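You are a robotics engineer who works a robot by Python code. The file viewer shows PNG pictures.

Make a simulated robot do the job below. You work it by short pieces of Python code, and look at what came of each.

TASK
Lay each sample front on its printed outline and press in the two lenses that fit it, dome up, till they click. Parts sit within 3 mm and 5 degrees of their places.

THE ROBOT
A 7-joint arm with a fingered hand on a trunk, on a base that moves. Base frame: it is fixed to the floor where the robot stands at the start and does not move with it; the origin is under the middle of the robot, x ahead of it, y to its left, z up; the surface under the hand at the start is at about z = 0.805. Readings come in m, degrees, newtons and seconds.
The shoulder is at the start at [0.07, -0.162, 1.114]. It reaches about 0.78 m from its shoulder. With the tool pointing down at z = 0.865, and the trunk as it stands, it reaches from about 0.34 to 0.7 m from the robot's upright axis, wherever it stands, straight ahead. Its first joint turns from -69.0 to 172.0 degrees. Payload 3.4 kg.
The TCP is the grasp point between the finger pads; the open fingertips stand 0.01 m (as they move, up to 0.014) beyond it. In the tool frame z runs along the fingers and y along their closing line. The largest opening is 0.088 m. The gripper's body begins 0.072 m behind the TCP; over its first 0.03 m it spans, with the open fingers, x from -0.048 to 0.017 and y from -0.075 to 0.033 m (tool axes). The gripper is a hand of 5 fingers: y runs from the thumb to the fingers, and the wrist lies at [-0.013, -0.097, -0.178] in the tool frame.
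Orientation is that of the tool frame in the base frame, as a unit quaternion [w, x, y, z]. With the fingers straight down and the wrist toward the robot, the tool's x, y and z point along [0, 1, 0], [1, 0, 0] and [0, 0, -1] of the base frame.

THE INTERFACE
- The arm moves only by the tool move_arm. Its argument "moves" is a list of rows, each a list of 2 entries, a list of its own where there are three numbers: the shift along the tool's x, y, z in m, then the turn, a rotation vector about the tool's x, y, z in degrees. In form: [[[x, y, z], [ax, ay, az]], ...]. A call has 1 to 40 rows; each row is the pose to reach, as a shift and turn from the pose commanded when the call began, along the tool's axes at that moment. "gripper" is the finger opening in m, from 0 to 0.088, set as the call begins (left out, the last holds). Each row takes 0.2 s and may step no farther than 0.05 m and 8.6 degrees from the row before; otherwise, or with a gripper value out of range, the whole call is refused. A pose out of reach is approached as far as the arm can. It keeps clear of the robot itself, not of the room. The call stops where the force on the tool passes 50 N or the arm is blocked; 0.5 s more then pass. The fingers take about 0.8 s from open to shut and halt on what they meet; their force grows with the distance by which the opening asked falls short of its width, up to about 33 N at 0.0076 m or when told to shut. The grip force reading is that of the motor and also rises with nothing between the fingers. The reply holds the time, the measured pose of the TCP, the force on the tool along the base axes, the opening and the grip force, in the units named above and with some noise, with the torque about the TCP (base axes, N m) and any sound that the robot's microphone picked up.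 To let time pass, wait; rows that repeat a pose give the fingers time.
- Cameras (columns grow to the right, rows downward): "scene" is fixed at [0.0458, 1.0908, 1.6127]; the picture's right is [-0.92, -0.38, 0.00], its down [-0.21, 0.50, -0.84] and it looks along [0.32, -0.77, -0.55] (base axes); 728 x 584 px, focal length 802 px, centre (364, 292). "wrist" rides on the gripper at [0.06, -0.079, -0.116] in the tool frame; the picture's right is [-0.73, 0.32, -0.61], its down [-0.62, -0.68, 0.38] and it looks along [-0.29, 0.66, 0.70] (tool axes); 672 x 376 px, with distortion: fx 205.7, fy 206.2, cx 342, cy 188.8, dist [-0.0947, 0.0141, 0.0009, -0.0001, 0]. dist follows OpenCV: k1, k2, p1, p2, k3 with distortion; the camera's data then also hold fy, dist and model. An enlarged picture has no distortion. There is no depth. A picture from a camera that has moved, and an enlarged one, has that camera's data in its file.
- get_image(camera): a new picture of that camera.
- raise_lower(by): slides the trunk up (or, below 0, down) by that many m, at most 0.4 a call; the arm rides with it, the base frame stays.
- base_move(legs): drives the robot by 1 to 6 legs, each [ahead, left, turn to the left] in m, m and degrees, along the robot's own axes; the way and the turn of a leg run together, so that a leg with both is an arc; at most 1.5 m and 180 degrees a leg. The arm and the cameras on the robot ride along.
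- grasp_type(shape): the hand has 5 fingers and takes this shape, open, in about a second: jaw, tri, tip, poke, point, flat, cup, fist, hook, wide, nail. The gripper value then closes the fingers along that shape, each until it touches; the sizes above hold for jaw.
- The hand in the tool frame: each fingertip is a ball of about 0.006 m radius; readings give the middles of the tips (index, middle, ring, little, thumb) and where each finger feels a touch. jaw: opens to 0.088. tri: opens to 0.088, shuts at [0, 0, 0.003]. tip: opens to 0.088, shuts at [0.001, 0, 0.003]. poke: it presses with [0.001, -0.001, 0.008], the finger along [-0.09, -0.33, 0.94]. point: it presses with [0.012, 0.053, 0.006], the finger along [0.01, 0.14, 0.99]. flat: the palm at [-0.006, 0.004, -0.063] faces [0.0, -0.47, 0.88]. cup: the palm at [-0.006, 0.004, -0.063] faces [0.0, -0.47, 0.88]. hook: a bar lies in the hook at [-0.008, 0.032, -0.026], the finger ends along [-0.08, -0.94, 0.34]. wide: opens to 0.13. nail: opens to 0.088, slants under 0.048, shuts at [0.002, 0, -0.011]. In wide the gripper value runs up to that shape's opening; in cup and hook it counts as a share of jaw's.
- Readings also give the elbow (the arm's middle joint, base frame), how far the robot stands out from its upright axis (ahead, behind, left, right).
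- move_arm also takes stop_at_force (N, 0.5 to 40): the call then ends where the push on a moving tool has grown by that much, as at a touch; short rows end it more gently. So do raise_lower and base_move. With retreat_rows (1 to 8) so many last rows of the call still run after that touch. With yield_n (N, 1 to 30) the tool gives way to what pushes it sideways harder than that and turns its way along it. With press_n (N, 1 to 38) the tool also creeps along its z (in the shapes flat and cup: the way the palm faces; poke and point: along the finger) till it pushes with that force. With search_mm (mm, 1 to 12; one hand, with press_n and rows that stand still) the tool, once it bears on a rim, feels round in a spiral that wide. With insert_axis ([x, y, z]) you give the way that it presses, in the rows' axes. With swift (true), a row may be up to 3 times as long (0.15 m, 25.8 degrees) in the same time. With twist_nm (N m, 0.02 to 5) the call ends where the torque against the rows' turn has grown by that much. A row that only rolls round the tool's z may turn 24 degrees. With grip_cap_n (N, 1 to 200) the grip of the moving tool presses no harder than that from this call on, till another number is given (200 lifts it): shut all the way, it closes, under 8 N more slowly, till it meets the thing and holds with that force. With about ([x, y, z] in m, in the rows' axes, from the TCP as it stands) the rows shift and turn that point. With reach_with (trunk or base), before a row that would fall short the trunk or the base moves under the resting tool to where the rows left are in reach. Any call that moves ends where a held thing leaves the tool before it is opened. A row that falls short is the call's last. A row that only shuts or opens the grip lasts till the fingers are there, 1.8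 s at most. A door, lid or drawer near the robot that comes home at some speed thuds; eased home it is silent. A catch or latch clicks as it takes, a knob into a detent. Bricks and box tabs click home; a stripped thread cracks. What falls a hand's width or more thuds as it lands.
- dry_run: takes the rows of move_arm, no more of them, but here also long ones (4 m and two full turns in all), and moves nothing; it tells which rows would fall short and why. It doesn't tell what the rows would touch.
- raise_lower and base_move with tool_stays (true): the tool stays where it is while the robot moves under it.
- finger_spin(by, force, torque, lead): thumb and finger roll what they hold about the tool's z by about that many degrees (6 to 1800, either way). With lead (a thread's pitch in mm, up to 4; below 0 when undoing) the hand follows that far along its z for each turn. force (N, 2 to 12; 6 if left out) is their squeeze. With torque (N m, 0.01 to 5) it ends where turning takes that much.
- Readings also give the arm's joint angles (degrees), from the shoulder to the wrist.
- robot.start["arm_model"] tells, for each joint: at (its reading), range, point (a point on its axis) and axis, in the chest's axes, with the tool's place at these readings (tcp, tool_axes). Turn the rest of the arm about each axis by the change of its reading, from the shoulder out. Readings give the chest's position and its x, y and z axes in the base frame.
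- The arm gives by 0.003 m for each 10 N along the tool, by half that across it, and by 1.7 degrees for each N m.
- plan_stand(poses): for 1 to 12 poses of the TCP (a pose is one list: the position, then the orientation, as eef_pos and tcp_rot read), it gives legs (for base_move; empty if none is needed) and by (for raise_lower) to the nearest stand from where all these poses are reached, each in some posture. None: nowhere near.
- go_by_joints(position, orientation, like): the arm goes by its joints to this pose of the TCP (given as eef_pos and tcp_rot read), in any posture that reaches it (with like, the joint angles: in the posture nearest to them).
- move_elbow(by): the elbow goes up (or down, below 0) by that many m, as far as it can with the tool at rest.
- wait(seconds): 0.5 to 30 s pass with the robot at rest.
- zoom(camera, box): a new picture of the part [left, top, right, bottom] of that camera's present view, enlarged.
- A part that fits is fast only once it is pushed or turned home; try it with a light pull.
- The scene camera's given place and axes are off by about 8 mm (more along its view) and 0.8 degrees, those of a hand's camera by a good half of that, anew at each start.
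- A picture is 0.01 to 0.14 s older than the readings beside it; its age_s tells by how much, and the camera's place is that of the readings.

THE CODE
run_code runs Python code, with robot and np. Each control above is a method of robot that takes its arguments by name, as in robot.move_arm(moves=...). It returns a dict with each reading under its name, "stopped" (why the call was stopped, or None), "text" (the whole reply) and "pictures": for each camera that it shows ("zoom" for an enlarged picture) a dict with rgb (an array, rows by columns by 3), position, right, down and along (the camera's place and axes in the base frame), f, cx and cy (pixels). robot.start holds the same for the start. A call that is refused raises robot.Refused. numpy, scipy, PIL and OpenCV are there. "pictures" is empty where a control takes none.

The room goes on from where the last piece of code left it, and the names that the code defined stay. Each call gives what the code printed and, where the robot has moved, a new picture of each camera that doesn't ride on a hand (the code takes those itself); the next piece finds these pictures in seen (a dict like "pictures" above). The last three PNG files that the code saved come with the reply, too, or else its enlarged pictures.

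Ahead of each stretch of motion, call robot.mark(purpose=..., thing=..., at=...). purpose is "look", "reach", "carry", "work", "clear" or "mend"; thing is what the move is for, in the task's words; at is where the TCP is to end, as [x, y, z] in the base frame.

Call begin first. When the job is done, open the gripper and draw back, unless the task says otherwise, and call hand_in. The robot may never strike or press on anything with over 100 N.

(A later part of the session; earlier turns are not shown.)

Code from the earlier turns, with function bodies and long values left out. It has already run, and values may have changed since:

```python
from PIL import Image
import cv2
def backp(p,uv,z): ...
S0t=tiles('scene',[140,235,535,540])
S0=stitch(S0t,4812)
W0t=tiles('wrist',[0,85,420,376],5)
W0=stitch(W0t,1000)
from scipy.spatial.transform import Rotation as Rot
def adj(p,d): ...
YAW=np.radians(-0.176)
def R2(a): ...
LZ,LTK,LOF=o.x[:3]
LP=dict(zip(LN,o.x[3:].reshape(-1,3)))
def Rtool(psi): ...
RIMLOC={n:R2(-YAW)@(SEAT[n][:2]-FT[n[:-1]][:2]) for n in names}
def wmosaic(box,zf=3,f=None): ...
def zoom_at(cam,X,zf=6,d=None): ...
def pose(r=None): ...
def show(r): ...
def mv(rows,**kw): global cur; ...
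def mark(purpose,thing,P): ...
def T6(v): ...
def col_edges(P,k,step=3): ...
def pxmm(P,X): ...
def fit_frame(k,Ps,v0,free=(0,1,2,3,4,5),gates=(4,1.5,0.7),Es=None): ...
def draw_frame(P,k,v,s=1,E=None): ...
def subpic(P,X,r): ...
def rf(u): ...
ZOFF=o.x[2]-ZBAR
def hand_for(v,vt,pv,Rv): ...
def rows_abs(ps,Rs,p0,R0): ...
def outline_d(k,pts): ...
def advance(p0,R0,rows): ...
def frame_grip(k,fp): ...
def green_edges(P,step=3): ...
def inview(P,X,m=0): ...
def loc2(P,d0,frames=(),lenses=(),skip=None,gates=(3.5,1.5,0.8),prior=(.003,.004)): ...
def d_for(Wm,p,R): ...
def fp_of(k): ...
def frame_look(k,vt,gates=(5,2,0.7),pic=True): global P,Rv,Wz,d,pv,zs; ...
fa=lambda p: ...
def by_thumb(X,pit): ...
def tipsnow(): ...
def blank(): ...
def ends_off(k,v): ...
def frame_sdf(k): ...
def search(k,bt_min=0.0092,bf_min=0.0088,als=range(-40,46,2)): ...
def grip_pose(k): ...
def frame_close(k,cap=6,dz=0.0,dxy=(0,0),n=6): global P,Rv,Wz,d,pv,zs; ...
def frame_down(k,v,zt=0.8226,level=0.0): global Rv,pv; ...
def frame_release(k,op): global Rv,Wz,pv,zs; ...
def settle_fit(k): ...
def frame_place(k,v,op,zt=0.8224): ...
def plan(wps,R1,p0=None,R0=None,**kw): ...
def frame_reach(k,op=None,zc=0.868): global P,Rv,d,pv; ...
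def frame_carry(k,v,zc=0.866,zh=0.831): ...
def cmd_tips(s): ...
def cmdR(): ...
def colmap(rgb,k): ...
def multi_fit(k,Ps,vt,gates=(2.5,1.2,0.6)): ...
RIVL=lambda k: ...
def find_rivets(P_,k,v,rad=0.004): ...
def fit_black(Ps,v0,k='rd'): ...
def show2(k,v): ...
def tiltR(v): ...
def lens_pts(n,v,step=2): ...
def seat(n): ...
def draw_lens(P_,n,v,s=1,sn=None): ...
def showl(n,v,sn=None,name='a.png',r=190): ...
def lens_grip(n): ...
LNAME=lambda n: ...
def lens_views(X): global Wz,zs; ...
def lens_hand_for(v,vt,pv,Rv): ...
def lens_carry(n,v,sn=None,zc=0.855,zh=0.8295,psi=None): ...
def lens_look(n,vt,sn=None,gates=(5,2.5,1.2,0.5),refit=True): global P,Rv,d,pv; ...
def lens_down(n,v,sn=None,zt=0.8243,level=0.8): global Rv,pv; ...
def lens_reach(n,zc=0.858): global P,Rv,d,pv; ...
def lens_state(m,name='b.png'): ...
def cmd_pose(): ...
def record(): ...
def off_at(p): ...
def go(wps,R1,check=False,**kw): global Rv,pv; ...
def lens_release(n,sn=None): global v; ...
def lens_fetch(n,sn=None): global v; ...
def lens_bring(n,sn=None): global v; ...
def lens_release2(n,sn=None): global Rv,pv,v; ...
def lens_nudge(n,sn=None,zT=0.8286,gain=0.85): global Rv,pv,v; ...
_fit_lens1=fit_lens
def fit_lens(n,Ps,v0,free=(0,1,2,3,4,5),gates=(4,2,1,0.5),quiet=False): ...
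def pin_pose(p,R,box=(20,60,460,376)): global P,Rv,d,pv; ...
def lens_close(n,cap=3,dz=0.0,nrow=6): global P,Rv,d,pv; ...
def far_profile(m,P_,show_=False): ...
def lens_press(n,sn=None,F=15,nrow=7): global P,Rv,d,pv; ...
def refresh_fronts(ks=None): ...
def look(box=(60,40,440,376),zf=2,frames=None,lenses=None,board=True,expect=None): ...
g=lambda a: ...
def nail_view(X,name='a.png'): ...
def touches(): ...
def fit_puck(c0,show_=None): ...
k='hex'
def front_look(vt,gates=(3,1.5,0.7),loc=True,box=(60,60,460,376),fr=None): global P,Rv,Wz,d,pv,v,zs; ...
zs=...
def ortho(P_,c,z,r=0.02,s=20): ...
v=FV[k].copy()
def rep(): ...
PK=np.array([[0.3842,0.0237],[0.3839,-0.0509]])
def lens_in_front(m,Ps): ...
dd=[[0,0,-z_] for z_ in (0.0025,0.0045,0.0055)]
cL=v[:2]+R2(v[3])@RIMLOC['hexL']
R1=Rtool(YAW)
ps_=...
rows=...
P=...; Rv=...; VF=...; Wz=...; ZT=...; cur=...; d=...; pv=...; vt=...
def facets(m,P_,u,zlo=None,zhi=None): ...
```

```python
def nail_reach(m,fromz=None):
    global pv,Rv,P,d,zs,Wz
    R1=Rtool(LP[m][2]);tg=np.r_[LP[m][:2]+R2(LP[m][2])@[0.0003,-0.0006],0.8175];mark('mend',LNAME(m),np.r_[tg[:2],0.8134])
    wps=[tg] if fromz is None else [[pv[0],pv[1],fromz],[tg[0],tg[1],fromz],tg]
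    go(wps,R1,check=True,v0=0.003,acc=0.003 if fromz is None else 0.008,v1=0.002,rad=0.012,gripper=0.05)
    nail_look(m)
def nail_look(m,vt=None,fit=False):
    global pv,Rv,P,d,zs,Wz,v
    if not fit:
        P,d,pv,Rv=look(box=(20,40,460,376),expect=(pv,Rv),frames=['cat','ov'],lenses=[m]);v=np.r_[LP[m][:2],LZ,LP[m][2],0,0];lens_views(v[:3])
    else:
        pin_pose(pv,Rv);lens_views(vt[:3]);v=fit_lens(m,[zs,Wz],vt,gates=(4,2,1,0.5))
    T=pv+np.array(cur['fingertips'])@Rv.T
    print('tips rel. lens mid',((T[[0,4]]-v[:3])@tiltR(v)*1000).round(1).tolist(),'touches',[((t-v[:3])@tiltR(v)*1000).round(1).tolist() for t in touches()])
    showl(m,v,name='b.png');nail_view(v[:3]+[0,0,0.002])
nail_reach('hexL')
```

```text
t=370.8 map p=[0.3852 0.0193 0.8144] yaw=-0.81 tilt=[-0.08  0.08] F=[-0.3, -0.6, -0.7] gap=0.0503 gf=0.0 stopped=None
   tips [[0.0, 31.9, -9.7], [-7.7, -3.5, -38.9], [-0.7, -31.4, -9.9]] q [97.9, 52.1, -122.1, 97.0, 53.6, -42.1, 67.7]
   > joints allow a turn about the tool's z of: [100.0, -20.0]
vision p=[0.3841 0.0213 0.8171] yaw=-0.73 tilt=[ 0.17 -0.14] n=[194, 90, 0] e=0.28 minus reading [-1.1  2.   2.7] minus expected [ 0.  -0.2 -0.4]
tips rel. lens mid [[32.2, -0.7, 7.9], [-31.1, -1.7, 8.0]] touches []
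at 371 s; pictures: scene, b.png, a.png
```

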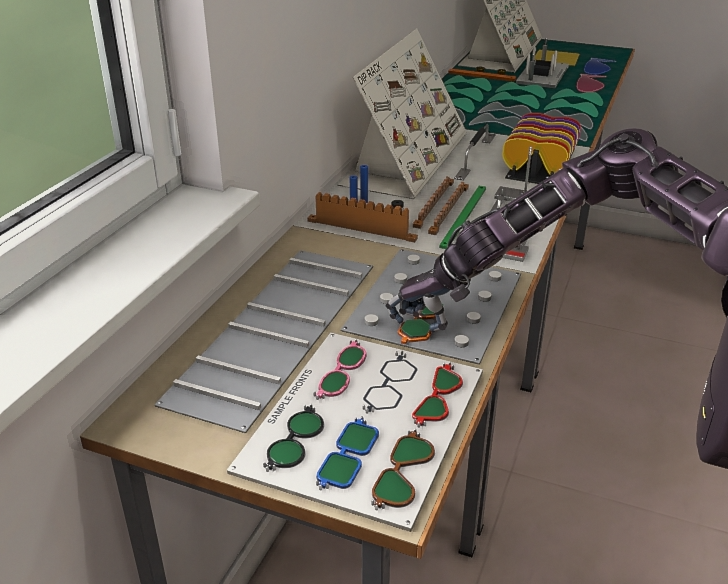

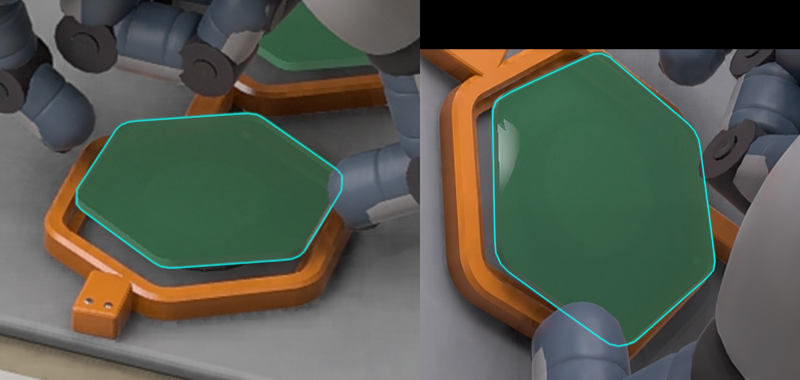

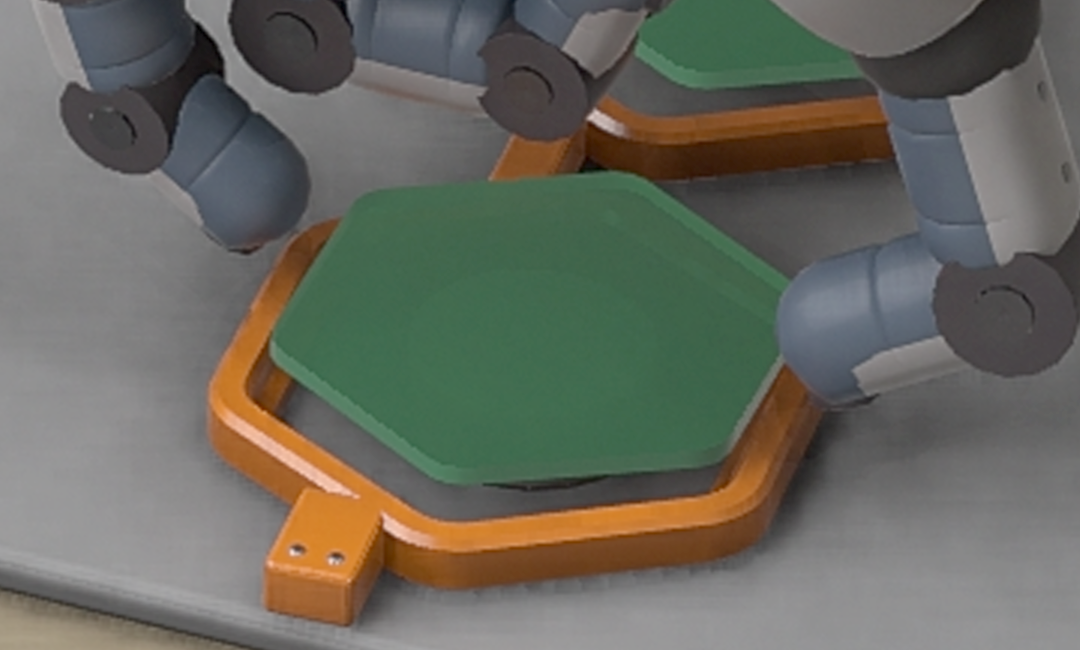

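```python
def nail_close(m,dy=0.0012):
    global pv,Rv
    T=pv+np.array(cur['fingertips'])@Rv.T;c=T[[0,4]].mean(0)
    tg=pv+np.r_[LP[m][:2]+[0,dy]-c[:2],0];tg[2]=0.8132
    rows=rows_abs([pv+(tg-pv)*f_ for f_ in (0.6,1.0)],[Rv]*2,pv,Rv);mv(rows);pv,Rv=advance(pv,Rv,rows)
    mv([[[0,0,0],[0,0,0]]]*4,gripper=0.0,grip_cap_n=4)
    nail_look(m,np.r_[LP[m][:2],LZ,LP[m][2],0,0],True)
nail_close('hexL')
```

```text
t=371.5 map p=[0.3848 0.0223 0.8109] yaw=-0.89 tilt=[-0.08  0.08] F=[0.5, 0.2, 0.5] gap=0.0503 gf=0.0 stopped=None
   tips [[0.0, 31.9, -9.7], [-7.7, -3.5, -38.9], [-0.7, -31.4, -9.9]] q [97.2, 51.8, -121.9, 97.0, 52.7, -42.1, 68.6]
   > joints allow a turn about the tool's z of: [100.0, -20.0]
t=372.9 map p=[0.3847 0.0223 0.8112] yaw=-0.81 tilt=[0. 0.] F=[-0.9, 0.5, 0.5] gap=0.0407 gf=4.1 stopped=None
   tips [[-0.3, 25.3, -9.5], [-7.8, -2.9, -44.8], [0.3, -26.8, -11.0]] q [97.2, 51.8, -121.9, 97.0, 52.7, -42.1, 68.6]
   > mean force: [0.03, 0.21, 0.4]
   > touch: [[-0.0018, 0.0233, -0.0052], -, -, -, [-0.0019, -0.0216, -0.0054]]
   > joints allow a turn about the tool's z of: [100.0, -20.0]
lens hexL: xyz=[0.3836 0.0233 0.8196] yaw,tilt=[-1.  -0.3  1. ] score=359 (first 359, shift [0. 0. 0.])
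tips rel. lens mid [[25.2, 0.2, 3.6], [-26.9, 0.6, 4.0]] touches [[23.3, -1.2, -0.8], [-21.6, -1.5, -1.5]]
at 373 s; pictures: scene, b.png, a.png
```

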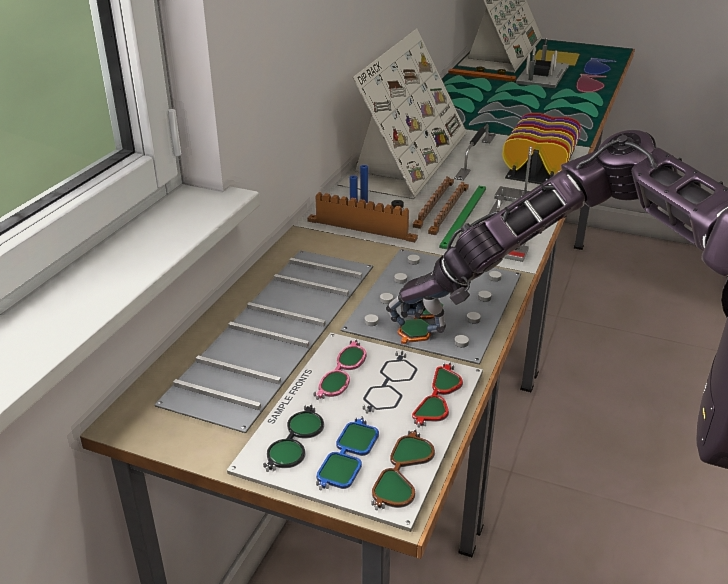

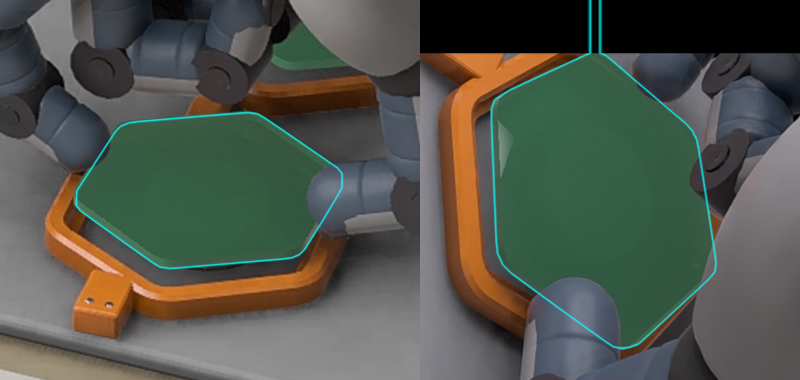

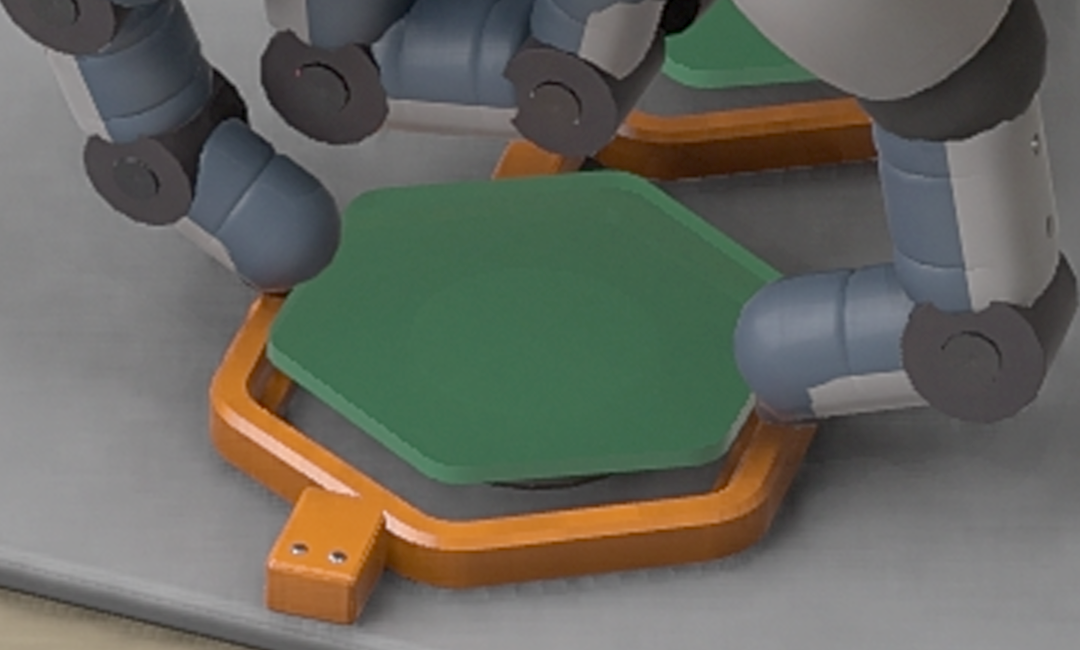

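```python
def nail_park(m,c):
    global pv,Rv,v
    mark('mend',LNAME(m),np.r_[c,0.8138])
    rows=rows_abs([pv+[0,0,0.0015],pv+[0,0,0.004]],[Rv]*2,pv,Rv);mv(rows);pv,Rv=advance(pv,Rv,rows)
    vt=v.copy();vt[2]+=0.0035;nail_look(m,vt,True)
    if cur['stopped'] or cur['gripper_force']<2 or v[2]<0.8213 or np.abs(v[4:]).max()>np.radians(7): print('CHECK');return False
    dxy=np.array(c)-v[:2];zt=pv[2]+(0.8212-v[2])
    go([[pv[0],pv[1],zt+0.008],np.r_[pv[:2]+dxy,zt+0.008],np.r_[pv[:2]+dxy,zt]],Rv,check=True,v0=0.004,acc=0.007,v1=0.003,rad=0.008)
    vt=v.copy();vt[:2]=c;vt[2]=0.8212;nail_look(m,vt,True);return True
print(nail_park('hexL',[0.4657,0.0234]))
```

```text
t=373.7 map p=[0.3852 0.0221 0.8146] yaw=-0.81 tilt=[0. 0.] F=[0.2, -0.3, 0.2] gap=0.0407 gf=4.4 stopped=None
   tips [[-0.6, 27.4, -10.4], [-7.9, -2.9, -46.3], [0.3, -26.8, -11.0]] q [97.7, 51.9, -121.8, 97.2, 53.4, -42.4, 68.0]
   > touch: [[-0.0028, 0.0241, -0.0045], -, -, -, [-0.0015, -0.0219, -0.0047]]
   > joints allow a turn about the tool's z of: [100.0, -20.0]
lens hexL: xyz=[0.3843 0.023  0.8228] yaw,tilt=[-1.  -3.3  1. ] score=359 (first 359, shift [0. 0. 0.])
tips rel. lens mid [[26.6, -0.0, 5.4], [-27.6, 0.6, 4.9]] touches [[23.4, -1.9, -0.7], [-22.6, -0.8, -1.4]]
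t=375.6 map p=[0.4671 0.0244 0.8139] yaw=-0.81 tilt=[0.08 0.08] F=[-0.2, -0.7, -0.7] gap=0.0407 gf=4.4 stopped=None
   tips [[-0.6, 27.4, -10.4], [-7.9, -2.9, -46.3], [0.3, -26.8, -11.0]] q [93.8, 38.6, -120.2, 70.4, 73.1, -35.3, 48.7]
   > touch: [[-0.0039, 0.0241, -0.0058], -, -, -, [-0.0032, -0.0216, -0.0043]]
   > joints allow a turn about the tool's z of: [80.0, -10.0]
lens hexL: xyz=[0.4661 0.0229 0.8202] yaw,tilt=[-0.5 -5.4  0.6] score=302 (first 302, shift [0. 0. 0.])
tips rel. lens mid [[26.2, -0.0, 6.2], [-28.0, 1.0, 6.2]] touches [[23.0, -2.8, 1.2], [-22.7, -1.8, -0.7]]
True
at 376 s; pictures: scene, b.png, a.png
```

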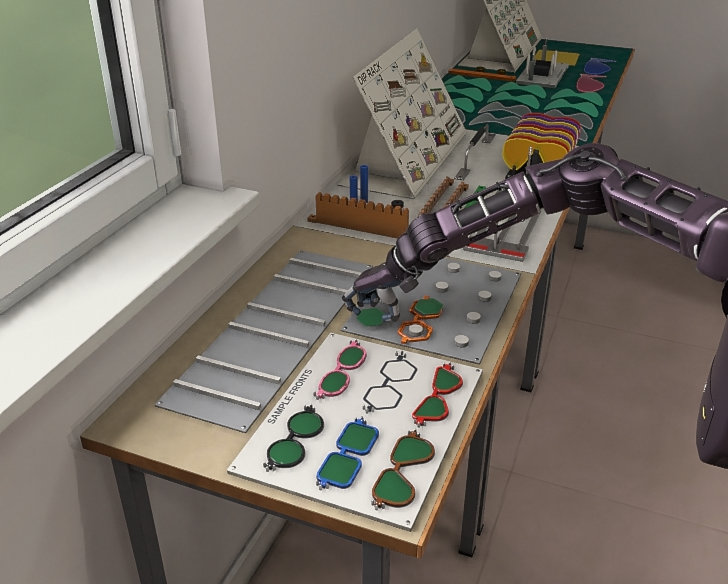

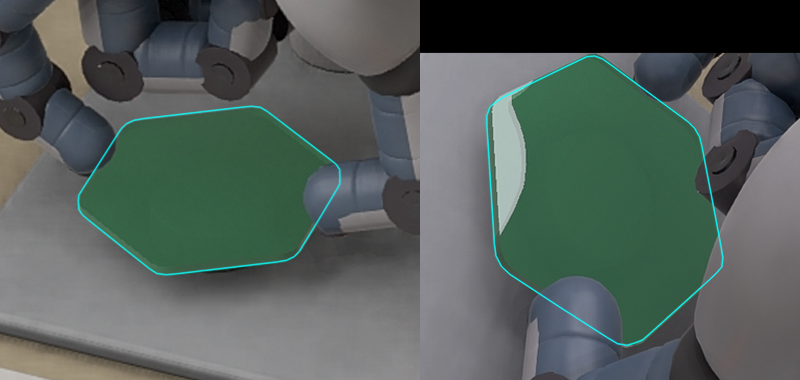

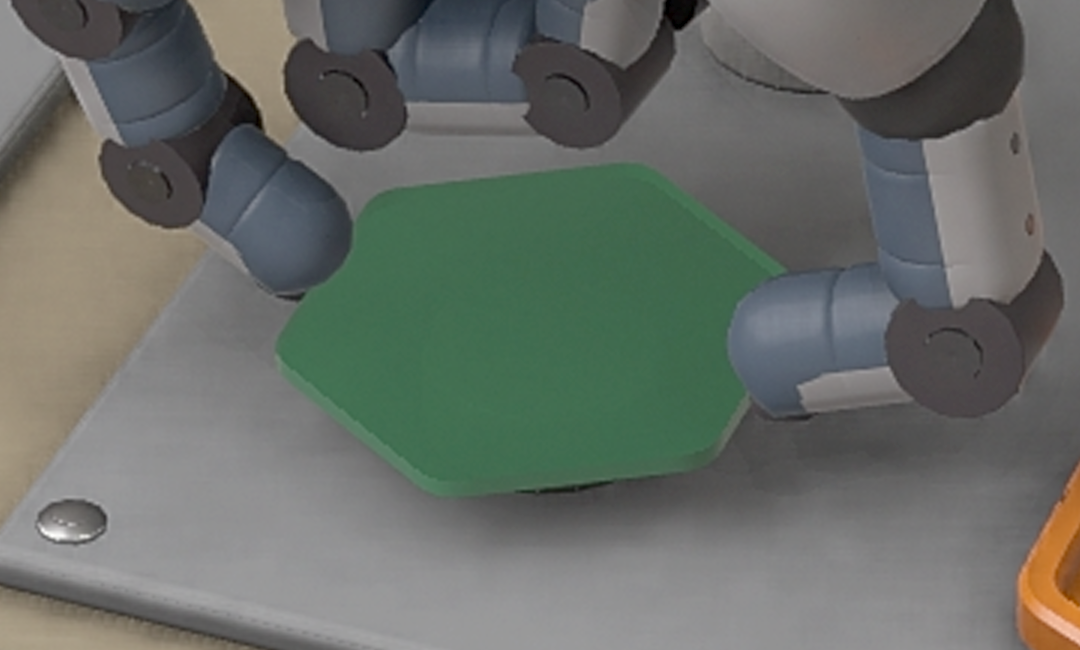

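```python
def nail_release(m):
    global pv,Rv
    rows=rows_abs([pv+[0,0,-0.0013]],[Rv],pv,Rv);mv(rows);pv,Rv=advance(pv,Rv,rows)
    mv([[[0,0,0],[0,0,0]]],gripper=0.05)
    z_=zoom_at('scene',np.r_[v[:2],LZ]);u=_fit_lens1(m,[z_],np.r_[v[:2],LZ,v[3],0,0],free=(0,1,3),gates=(3,1.5,0.6));LP[m]=np.r_[u[:2],u[3]]
    return 'touch' not in cur['text']
if nail_release('hexL'):
    nail_reach('hexR',fromz=0.828)
```

```text
t=376.0 map p=[0.4659 0.0235 0.8112] yaw=-0.81 tilt=[0.08 0.08] F=[-0.3, -0.4, 0.5] gap=0.0407 gf=3.8 stopped=None
   tips [[-0.6, 27.4, -10.4], [-7.9, -2.9, -46.3], [0.3, -26.8, -11.0]] q [93.7, 38.7, -120.2, 70.4, 72.9, -35.2, 48.9]
   > touch: [[-0.0023, 0.0239, -0.0048], -, -, -, [-0.0022, -0.0224, -0.0057]]
   > joints allow a turn about the tool's z of: [80.0, -10.0]
t=377.2 map p=[0.4658 0.0233 0.811 ] yaw=-0.81 tilt=[-0.08  0.08] F=[-0.6, -0.1, 0.2] gap=0.0498 gf=0.0 stopped=None
   tips [[0.0, 31.5, -8.6], [-8.1, -3.4, -39.8], [-0.4, -31.3, -9.7]] q [93.7, 38.7, -120.3, 70.4, 72.9, -35.2, 48.9]
   > mean force: [0.19, 0.09, 0.23]
   > joints allow a turn about the tool's z of: [80.0, -10.0]
lens hexL: xyz=[0.4654 0.0228 0.819 ] yaw,tilt=[-0.2  0.   0. ] n=[193] med=0.09mm
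t=379.3 map p=[ 0.3863 -0.0513  0.8152] yaw=-0.49 tilt=[-0.   -0.16] F=[0.5, -0.2, -0.5] gap=0.0498 gf=0.1 stopped=None
   tips [[0.0, 31.5, -8.6], [-8.1, -3.4, -39.8], [-0.4, -31.3, -9.7]] q [96.5, 59.3, -120.4, 90.4, 62.8, -35.9, 49.9]
   > joints allow a turn about the tool's z of: [100.0, -10.0]
vision p=[ 0.385  -0.0503  0.8156] yaw=-0.43 tilt=[ 0.05 -0.28] n=[91, 0] e=0.33 minus reading [-1.3  1.   0.5] minus expected [ 1.1 -1.4 -1.9]
tips rel. lens mid [[32.9, -1.9, 5.4], [-29.9, -2.5, 6.2]] touches []
at 379 s; pictures: scene, b.png, a.png
```

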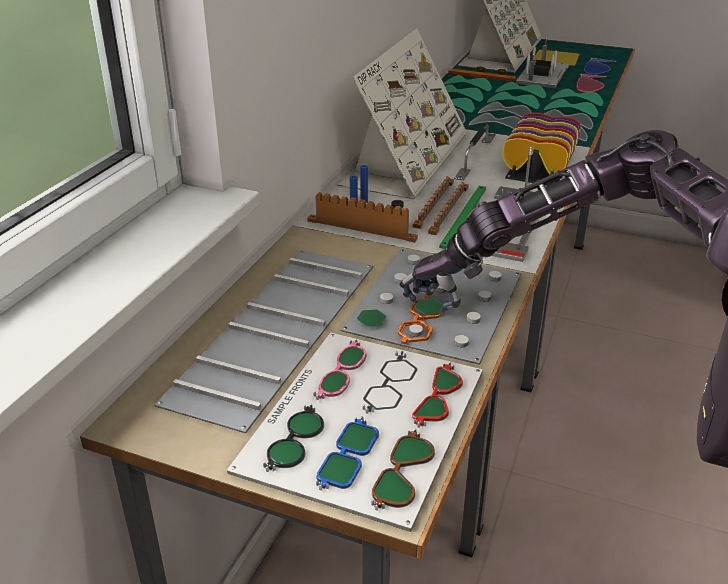

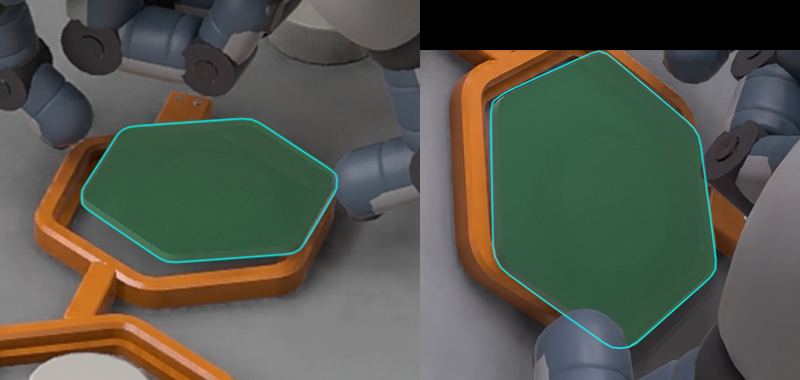

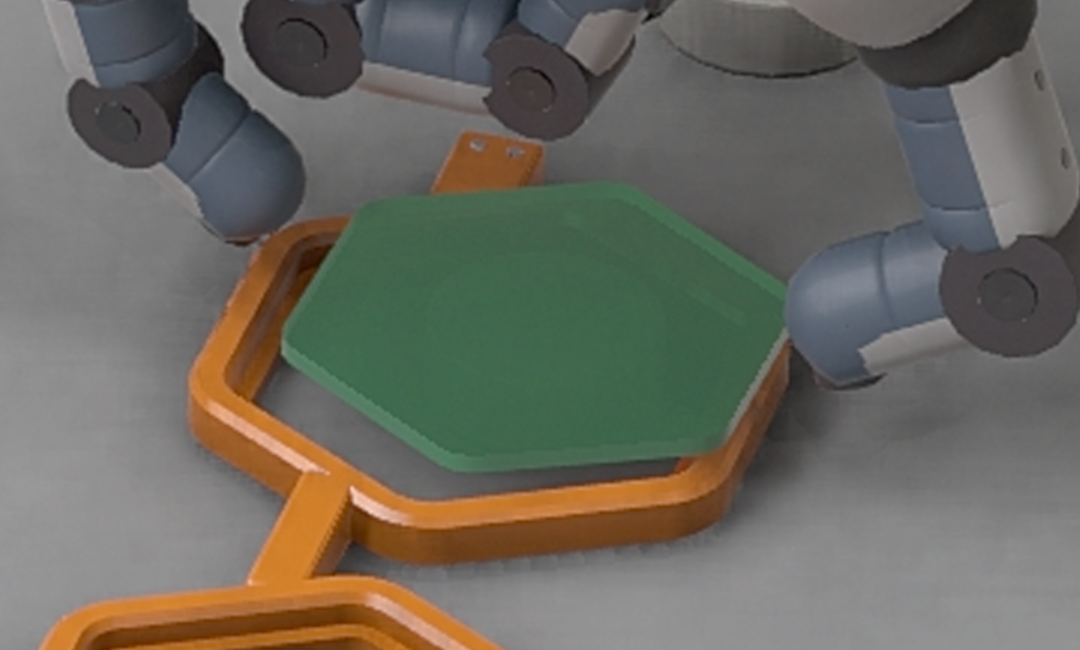

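```python
pin_pose(np.array([0.3846,-0.0493,0.8176]),pose()[1])
nail_close('hexR',dy=0.002)
```

```text
t=380.2 map p=[ 0.3845 -0.0478  0.8112] yaw=-0.49 tilt=[-0.   -0.16] F=[1.1, 0.0, 1.1] gap=0.0498 gf=0.1 stopped=None
   tips [[0.0, 31.5, -8.6], [-8.1, -3.4, -39.8], [-0.4, -31.3, -9.7]] q [95.7, 59.0, -120.2, 90.6, 61.4, -35.7, 51.4]
   > touch: [[0.0029, 0.03, -0.0016], -, -, -, -]
   > joints allow a turn about the tool's z of: [110.0, -10.0]
t=381.5 map p=[ 0.3843 -0.0479  0.8118] yaw=-0.49 tilt=[ 0.08 -0.08] F=[1.1, 0.5, 1.3] gap=0.0405 gf=4.2 stopped=None
   tips [[1.5, 26.5, -11.2], [-7.1, -3.5, -44.8], [0.9, -25.9, -11.5]] q [95.8, 59.0, -120.2, 90.6, 61.6, -35.8, 51.3]
   > mean force: [-0.09, -0.03, 1.18]
   > touch: [[-0.0021, 0.0231, -0.0062], -, -, -, [0.002, -0.0223, -0.0058]]
   > joints allow a turn about the tool's z of: [110.0, -10.0]
lens hexR: xyz=[ 0.3833 -0.0478  0.8194] yaw,tilt=[-0.1 -0.6 -0.2] score=301 (first 301, shift [0. 0. 0.])
tips rel. lens mid [[26.7, 3.0, 5.0], [-25.7, 2.8, 5.4]] touches [[23.2, -0.5, 0.0], [-22.1, 3.9, -0.3]]
at 382 s; pictures: scene, b.png, a.png
```

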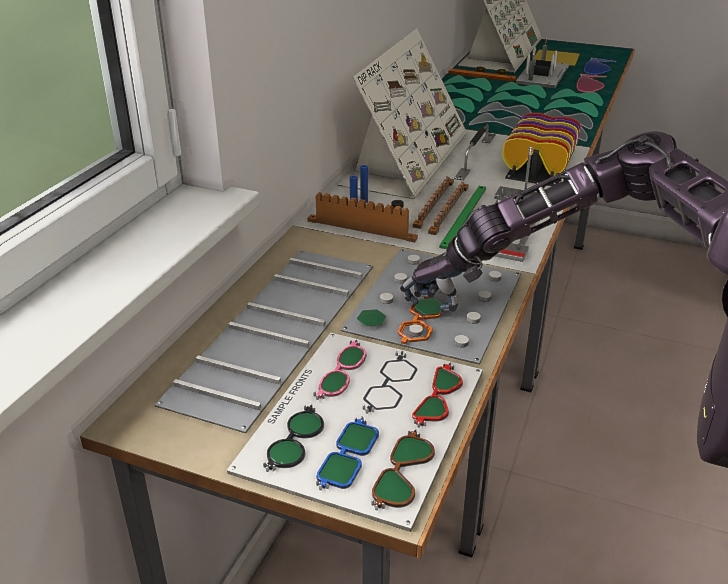

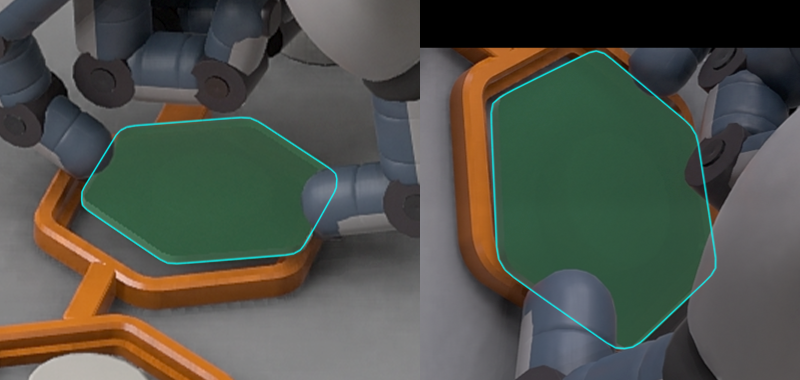

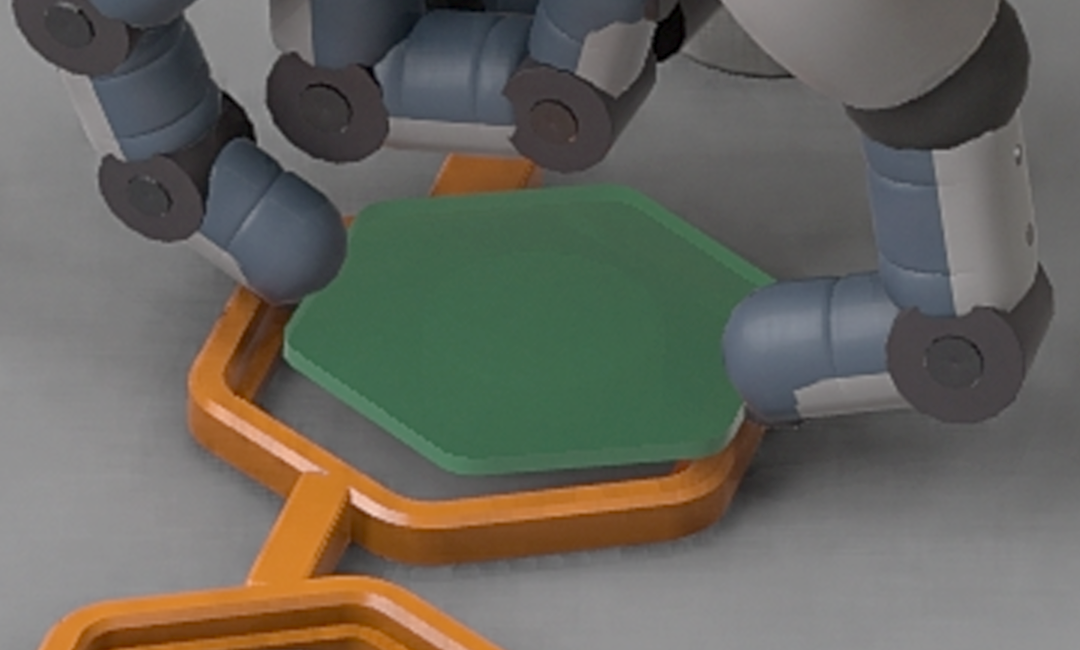

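```python
print(nail_park('hexR',[0.4654,-0.0512]))
```

```text
t=382.8 map p=[ 0.3859 -0.0488  0.8146] yaw=-0.49 tilt=[ 0.08 -0.08] F=[0.6, 1.0, -0.1] gap=0.0253 gf=0.1 stopped=stopped in row 2: the held thing left the tool; the commanded pose is now the measured one
   tips [[2.0, 17.6, -10.0], [-7.1, -2.9, -39.9], [2.1, -19.0, -12.3]] q [96.3, 59.2, -120.0, 90.9, 62.1, -36.3, 50.8]
   > joints allow a turn about the tool's z of: [110.0, -10.0]
   > stopped in row 2: the held thing left the tool; the commanded pose is now the measured one
lens hexR: xyz=[ 0.381  -0.048   0.8192] yaw,tilt=[-1.  -0.5 -0.3] score=299 (first 299, shift [0. 0. 0.])
tips rel. lens mid [[20.1, 4.0, 8.0], [-16.5, 3.8, 10.4]] touches []
CHECK
False
at 383 s; pictures: scene, b.png, a.png
```

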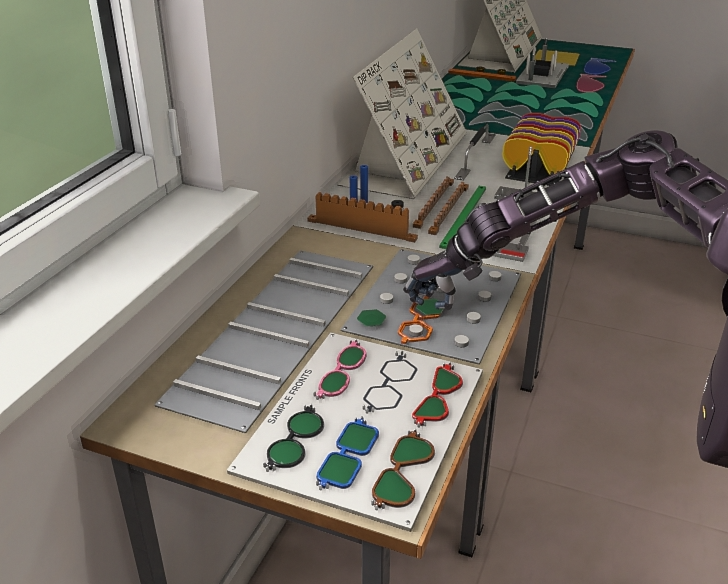

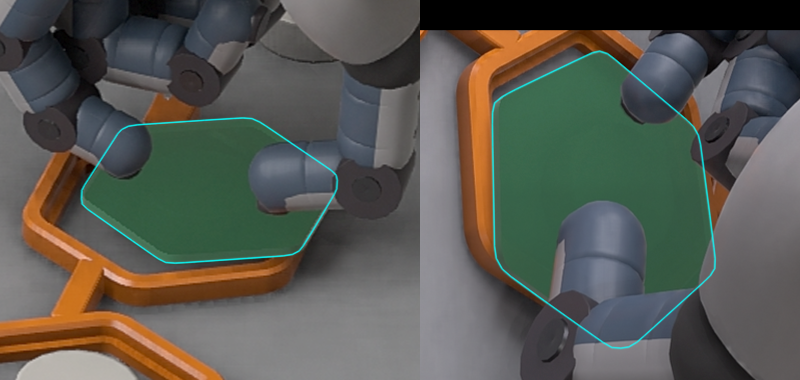

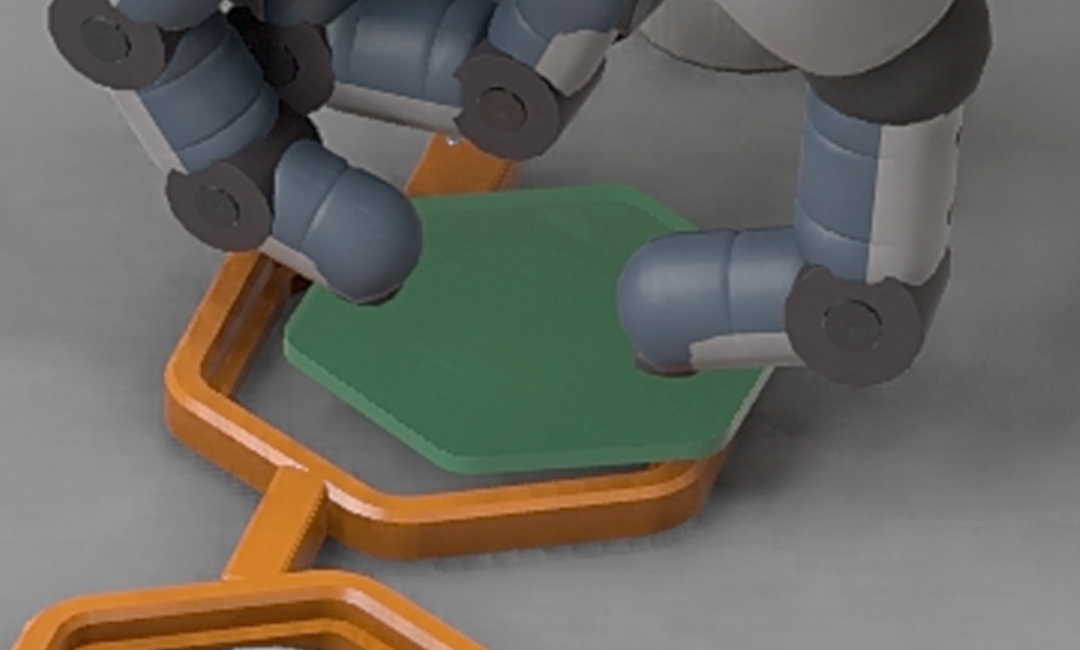

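```python
m='hexR';z_=zoom_at('scene',np.r_[v[:2],LZ]);u=_fit_lens1(m,[z_],np.r_[v[:2],LZ,v[3],0,0],free=(0,1,3),gates=(3,1.5,0.6));LP[m]=np.r_[u[:2],u[3]]
pv=pose()[0]+[-0.0013,0.0012,0.0025];Rv=pose()[1];print(pv)
mark('mend',LNAME(m),np.r_[LP[m][:2],0.812])
tg=np.r_[LP[m][:2]+[0.0002,0.0003],0.8122];R1=Rtool(LP[m][2])
rows=rows_abs([pv+[0,0,0.0015],np.r_[tg[:2],0.819],np.r_[tg[:2],0.819],np.r_[tg[:2],0.8175]],[R1]*4,pv,Rv);mv(rows,gripper=0.047);pv,Rv=advance(pv,Rv,rows)
nail_look(m,np.r_[LP[m][:2],LZ,LP[m][2],0,0],True)
```

```text
lens hexR: xyz=[ 0.381  -0.0483  0.819 ] yaw,tilt=[-1.5  0.   0. ] n=[131] med=0.09mm
[ 0.3846  -0.0476   0.81705]
t=384.1 map p=[ 0.3812 -0.048   0.8152] yaw=-1.46 tilt=[ 0.08 -0.08] F=[-1.2, 0.3, -0.2] gap=0.048 gf=0.0 stopped=None
   tips [[0.2, 28.4, -9.8], [-7.1, -2.9, -39.9], [-0.1, -29.5, -10.5]] q [96.2, 59.9, -119.7, 92.1, 60.6, -37.3, 52.8]
   > joints allow a turn about the tool's z of: [110.0, -10.0]
lens hexR: xyz=[ 0.381  -0.0494  0.819 ] yaw,tilt=[-0.4 -1.  -0. ] score=283 (first 283, shift [0. 0. 0.])
tips rel. lens mid [[28.6, 0.9, 8.2], [-29.3, 1.7, 9.0]] touches []
at 384 s; pictures: scene, b.png, a.png
```

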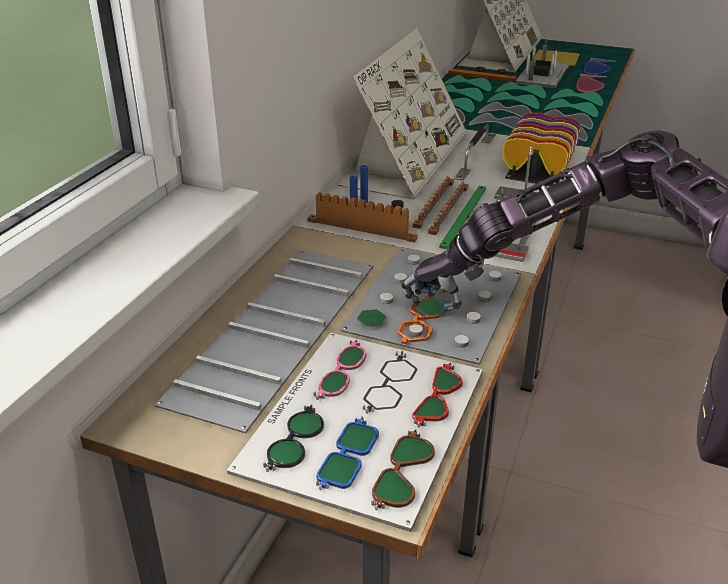

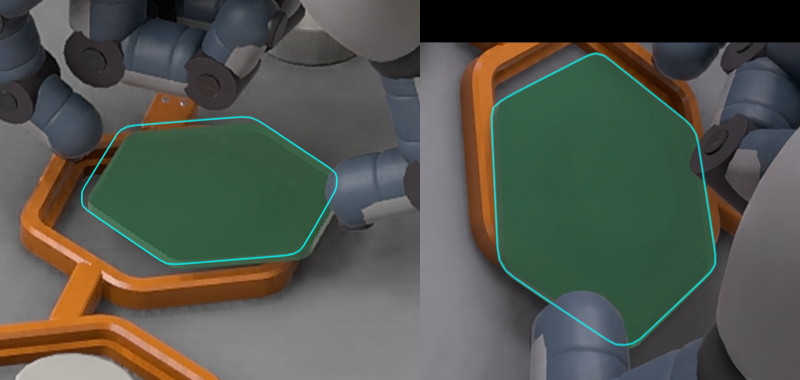

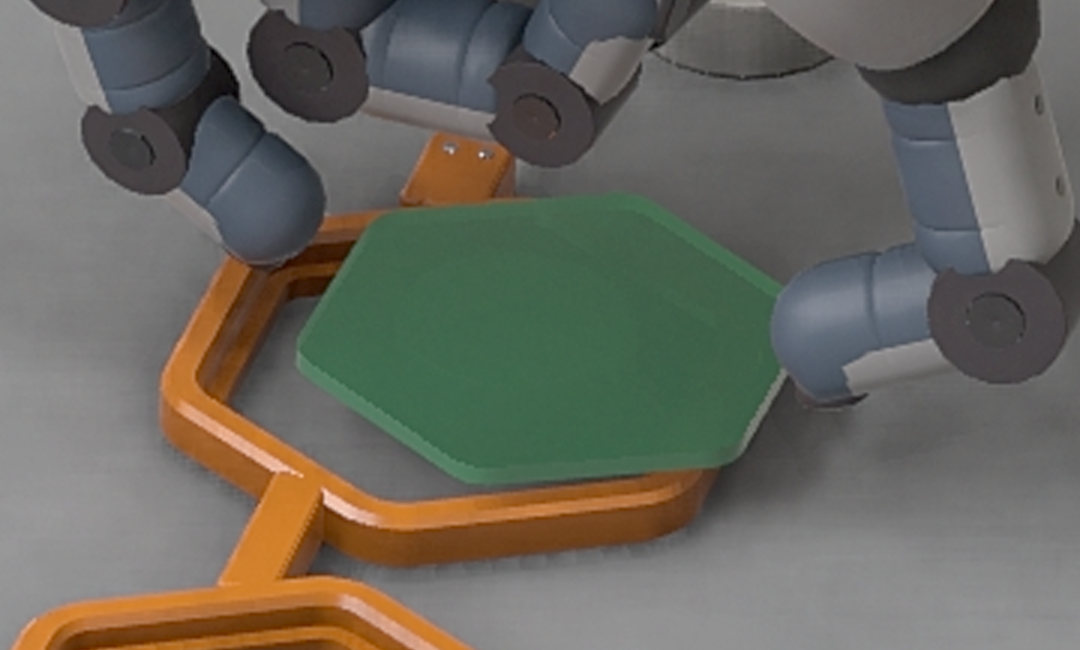

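```python
z_=zoom_at('scene',np.r_[v[:2],LZ]);u=_fit_lens1(m,[z_],np.r_[0.379,-0.048,LZ,v[3],0,0],free=(0,1,3),gates=(3,1.5,0.6));LP[m]=np.r_[u[:2],u[3]]
uw=_fit_lens1(m,[Wz],v.copy()*[1,1,0,1,0,0]+[0,0,LZ,0,0,0],free=(0,1,3),gates=(3,1.5,0.6))
print('wrist minus scene',((uw-u)[:2]*1000).round(1),'reading',(pose()[0]+[-0.0013,0.0012,0.0025]).round(4),pv.round(4))
pin_pose(pv+np.r_[(u-uw)[:2],0],Rv);v=u.copy();lens_views(v[:3]);showl(m,v)
T=pv+np.array(cur['fingertips'])@Rv.T;print(pv.round(4),((T[[0,4]]-v[:3])@tiltR(v)*1000).round(1))
VF,E=fit_frame(k,[z_,zoom_at('scene',np.r_[PK[0],0.816])],VF+[0.001,0,0,0.02,0,0],free=(0,1,3),gates=(3,1.5,0.7));print('right rim',VF[:2]+R2(VF[3])@RIMLOC['hexR'])
```

```text
lens hexR: xyz=[ 0.3793 -0.0483  0.819 ] yaw,tilt=[-0.7  0.   0. ] n=[168] med=0.10mm
lens hexR: xyz=[ 0.381  -0.0493  0.819 ] yaw,tilt=[-0.  0.  0.] n=[316] med=0.10mm
wrist minus scene [ 1.7 -1. ] reading [ 0.3799 -0.0468  0.8176] [ 0.3812 -0.048   0.8175]
[ 0.3795 -0.047   0.8175] [[ 28.6   1.1   8.3]
 [-29.3   1.6   9. ]]
hex: xyz=[ 0.3958 -0.0115  0.8099] yaw,roll,pitch=[2.5 0.  0. ] n=[444, 439] med=0.09mm
right rim [ 0.388002   -0.04717582]
at 384 s; pictures: a.png
```

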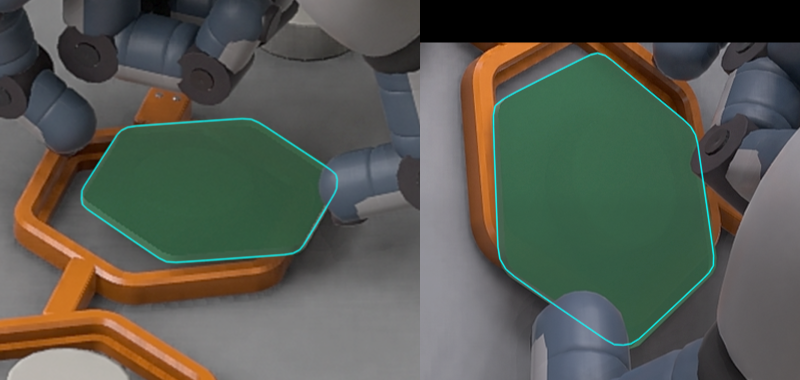

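```python
tg=np.r_[pv[:2]+[0.0002,-0.0003],0.8116]
rows=rows_abs([pv+(tg-pv)*f_ for f_ in (0.1,0.45,0.82,1.0)],[Rv]*4,pv,Rv);mv(rows,gripper=0.0515);pv,Rv=advance(pv,Rv,rows)
mv([[[0,0,0],[0,0,0]]]*4,gripper=0.0,grip_cap_n=4)
nail_look(m,np.r_[LP[m][:2],LZ,LP[m][2],0,0],True)
```

```text
t=385.2 map p=[ 0.3814 -0.0477  0.8111] yaw=-1.46 tilt=[ 0.08 -0.08] F=[0.4, 0.5, 0.7] gap=0.0508 gf=0.0 stopped=None
   tips [[-1.0, 30.7, -8.1], [-7.1, -2.9, -39.9], [-0.6, -33.1, -9.0]] q [95.4, 59.6, -119.6, 91.6, 60.0, -36.7, 53.3]
   > touch: [[0.0026, 0.0323, -0.0022], -, -, -, -]
   > joints allow a turn about the tool's z of: [110.0, -10.0]
t=386.7 map p=[ 0.3816 -0.0487  0.8096] yaw=-1.46 tilt=[ 0.08 -0.08] F=[-0.1, -0.7, 1.3] gap=0.0418 gf=3.7 stopped=None
   tips [[0.1, 27.4, -10.9], [-6.5, -1.9, -46.9], [0.1, -26.4, -11.9]] q [95.3, 59.6, -119.6, 91.6, 59.9, -36.7, 53.3]
   > mean force: [-0.05, 0.1, 0.75]
   > touch: [[-0.002, 0.0239, -0.0066], -, -, -, [0.0005, -0.0217, -0.0116]]
   > joints allow a turn about the tool's z of: [110.0, -10.0]
lens hexR: xyz=[ 0.3815 -0.0484  0.8199] yaw,tilt=[-0.8 -1.6  6.1] score=283 (first 283, shift [0. 0. 0.])
tips rel. lens mid [[25.1, 0.7, 5.3], [-28.5, 1.5, 0.6]] touches [[22.1, -1.2, 0.6], [-23.7, 1.8, 0.8]]
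at 387 s; pictures: scene, b.png, a.png
```

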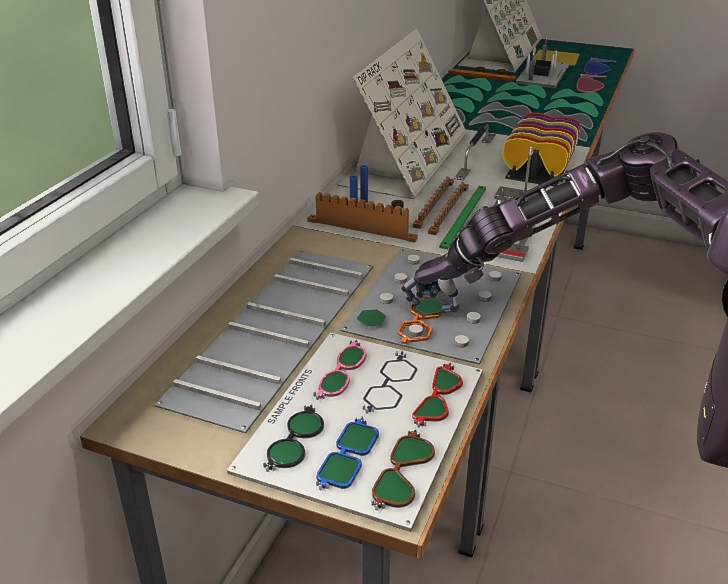

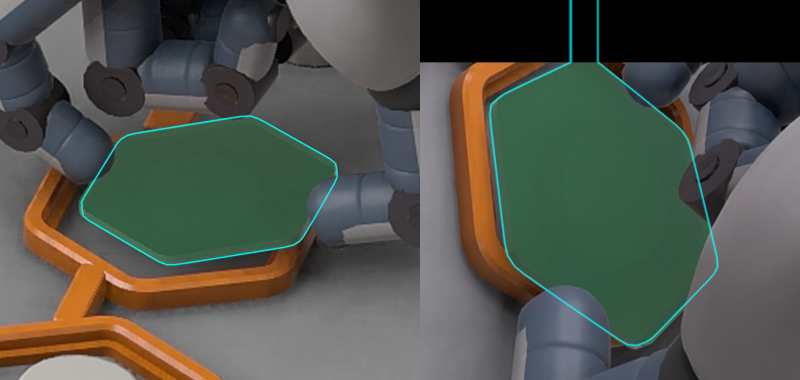

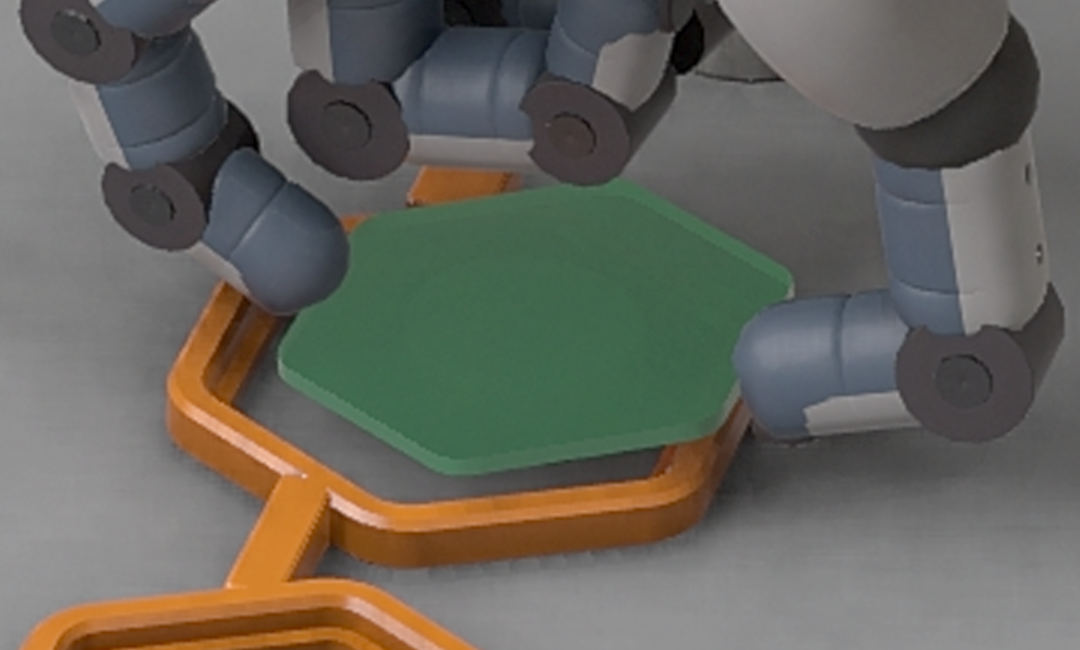

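```python
mark('mend',LNAME(m),[0.4654,-0.0512,0.8138])
rows=rows_abs([pv+[0,0,0.001],pv+[0,0,0.0025],pv+[0,0,0.0045]],[Rv]*3,pv,Rv);mv(rows);pv,Rv=advance(pv,Rv,rows)
vt=v.copy();vt[2]+=0.0035;nail_look(m,vt,True)
```

```text
t=387.6 map p=[ 0.3819 -0.0486  0.8124] yaw=-1.46 tilt=[ 0.08 -0.08] F=[0.1, -0.2, -0.8] gap=0.041 gf=4.0 stopped=None
   tips [[-0.4, 27.1, -10.1], [-7.0, -1.7, -47.0], [0.1, -26.4, -11.9]] q [95.7, 59.7, -119.5, 91.7, 60.5, -37.1, 52.8]
   > touch: [[-0.0032, 0.0239, -0.0053], -, -, -, [0.0, -0.0215, -0.0107]]
   > joints allow a turn about the tool's z of: [100.0, -10.0]
lens hexR: xyz=[ 0.3826 -0.0491  0.8219] yaw,tilt=[-0.  -3.7  6.2] score=261 (first 261, shift [0. 0. 0.])
tips rel. lens mid [[23.5, 0.4, 6.9], [-29.8, 2.3, 3.0]] touches [[20.8, -2.0, 1.6], [-24.8, 2.2, 2.4]]
at 388 s; pictures: scene, b.png, a.png
```

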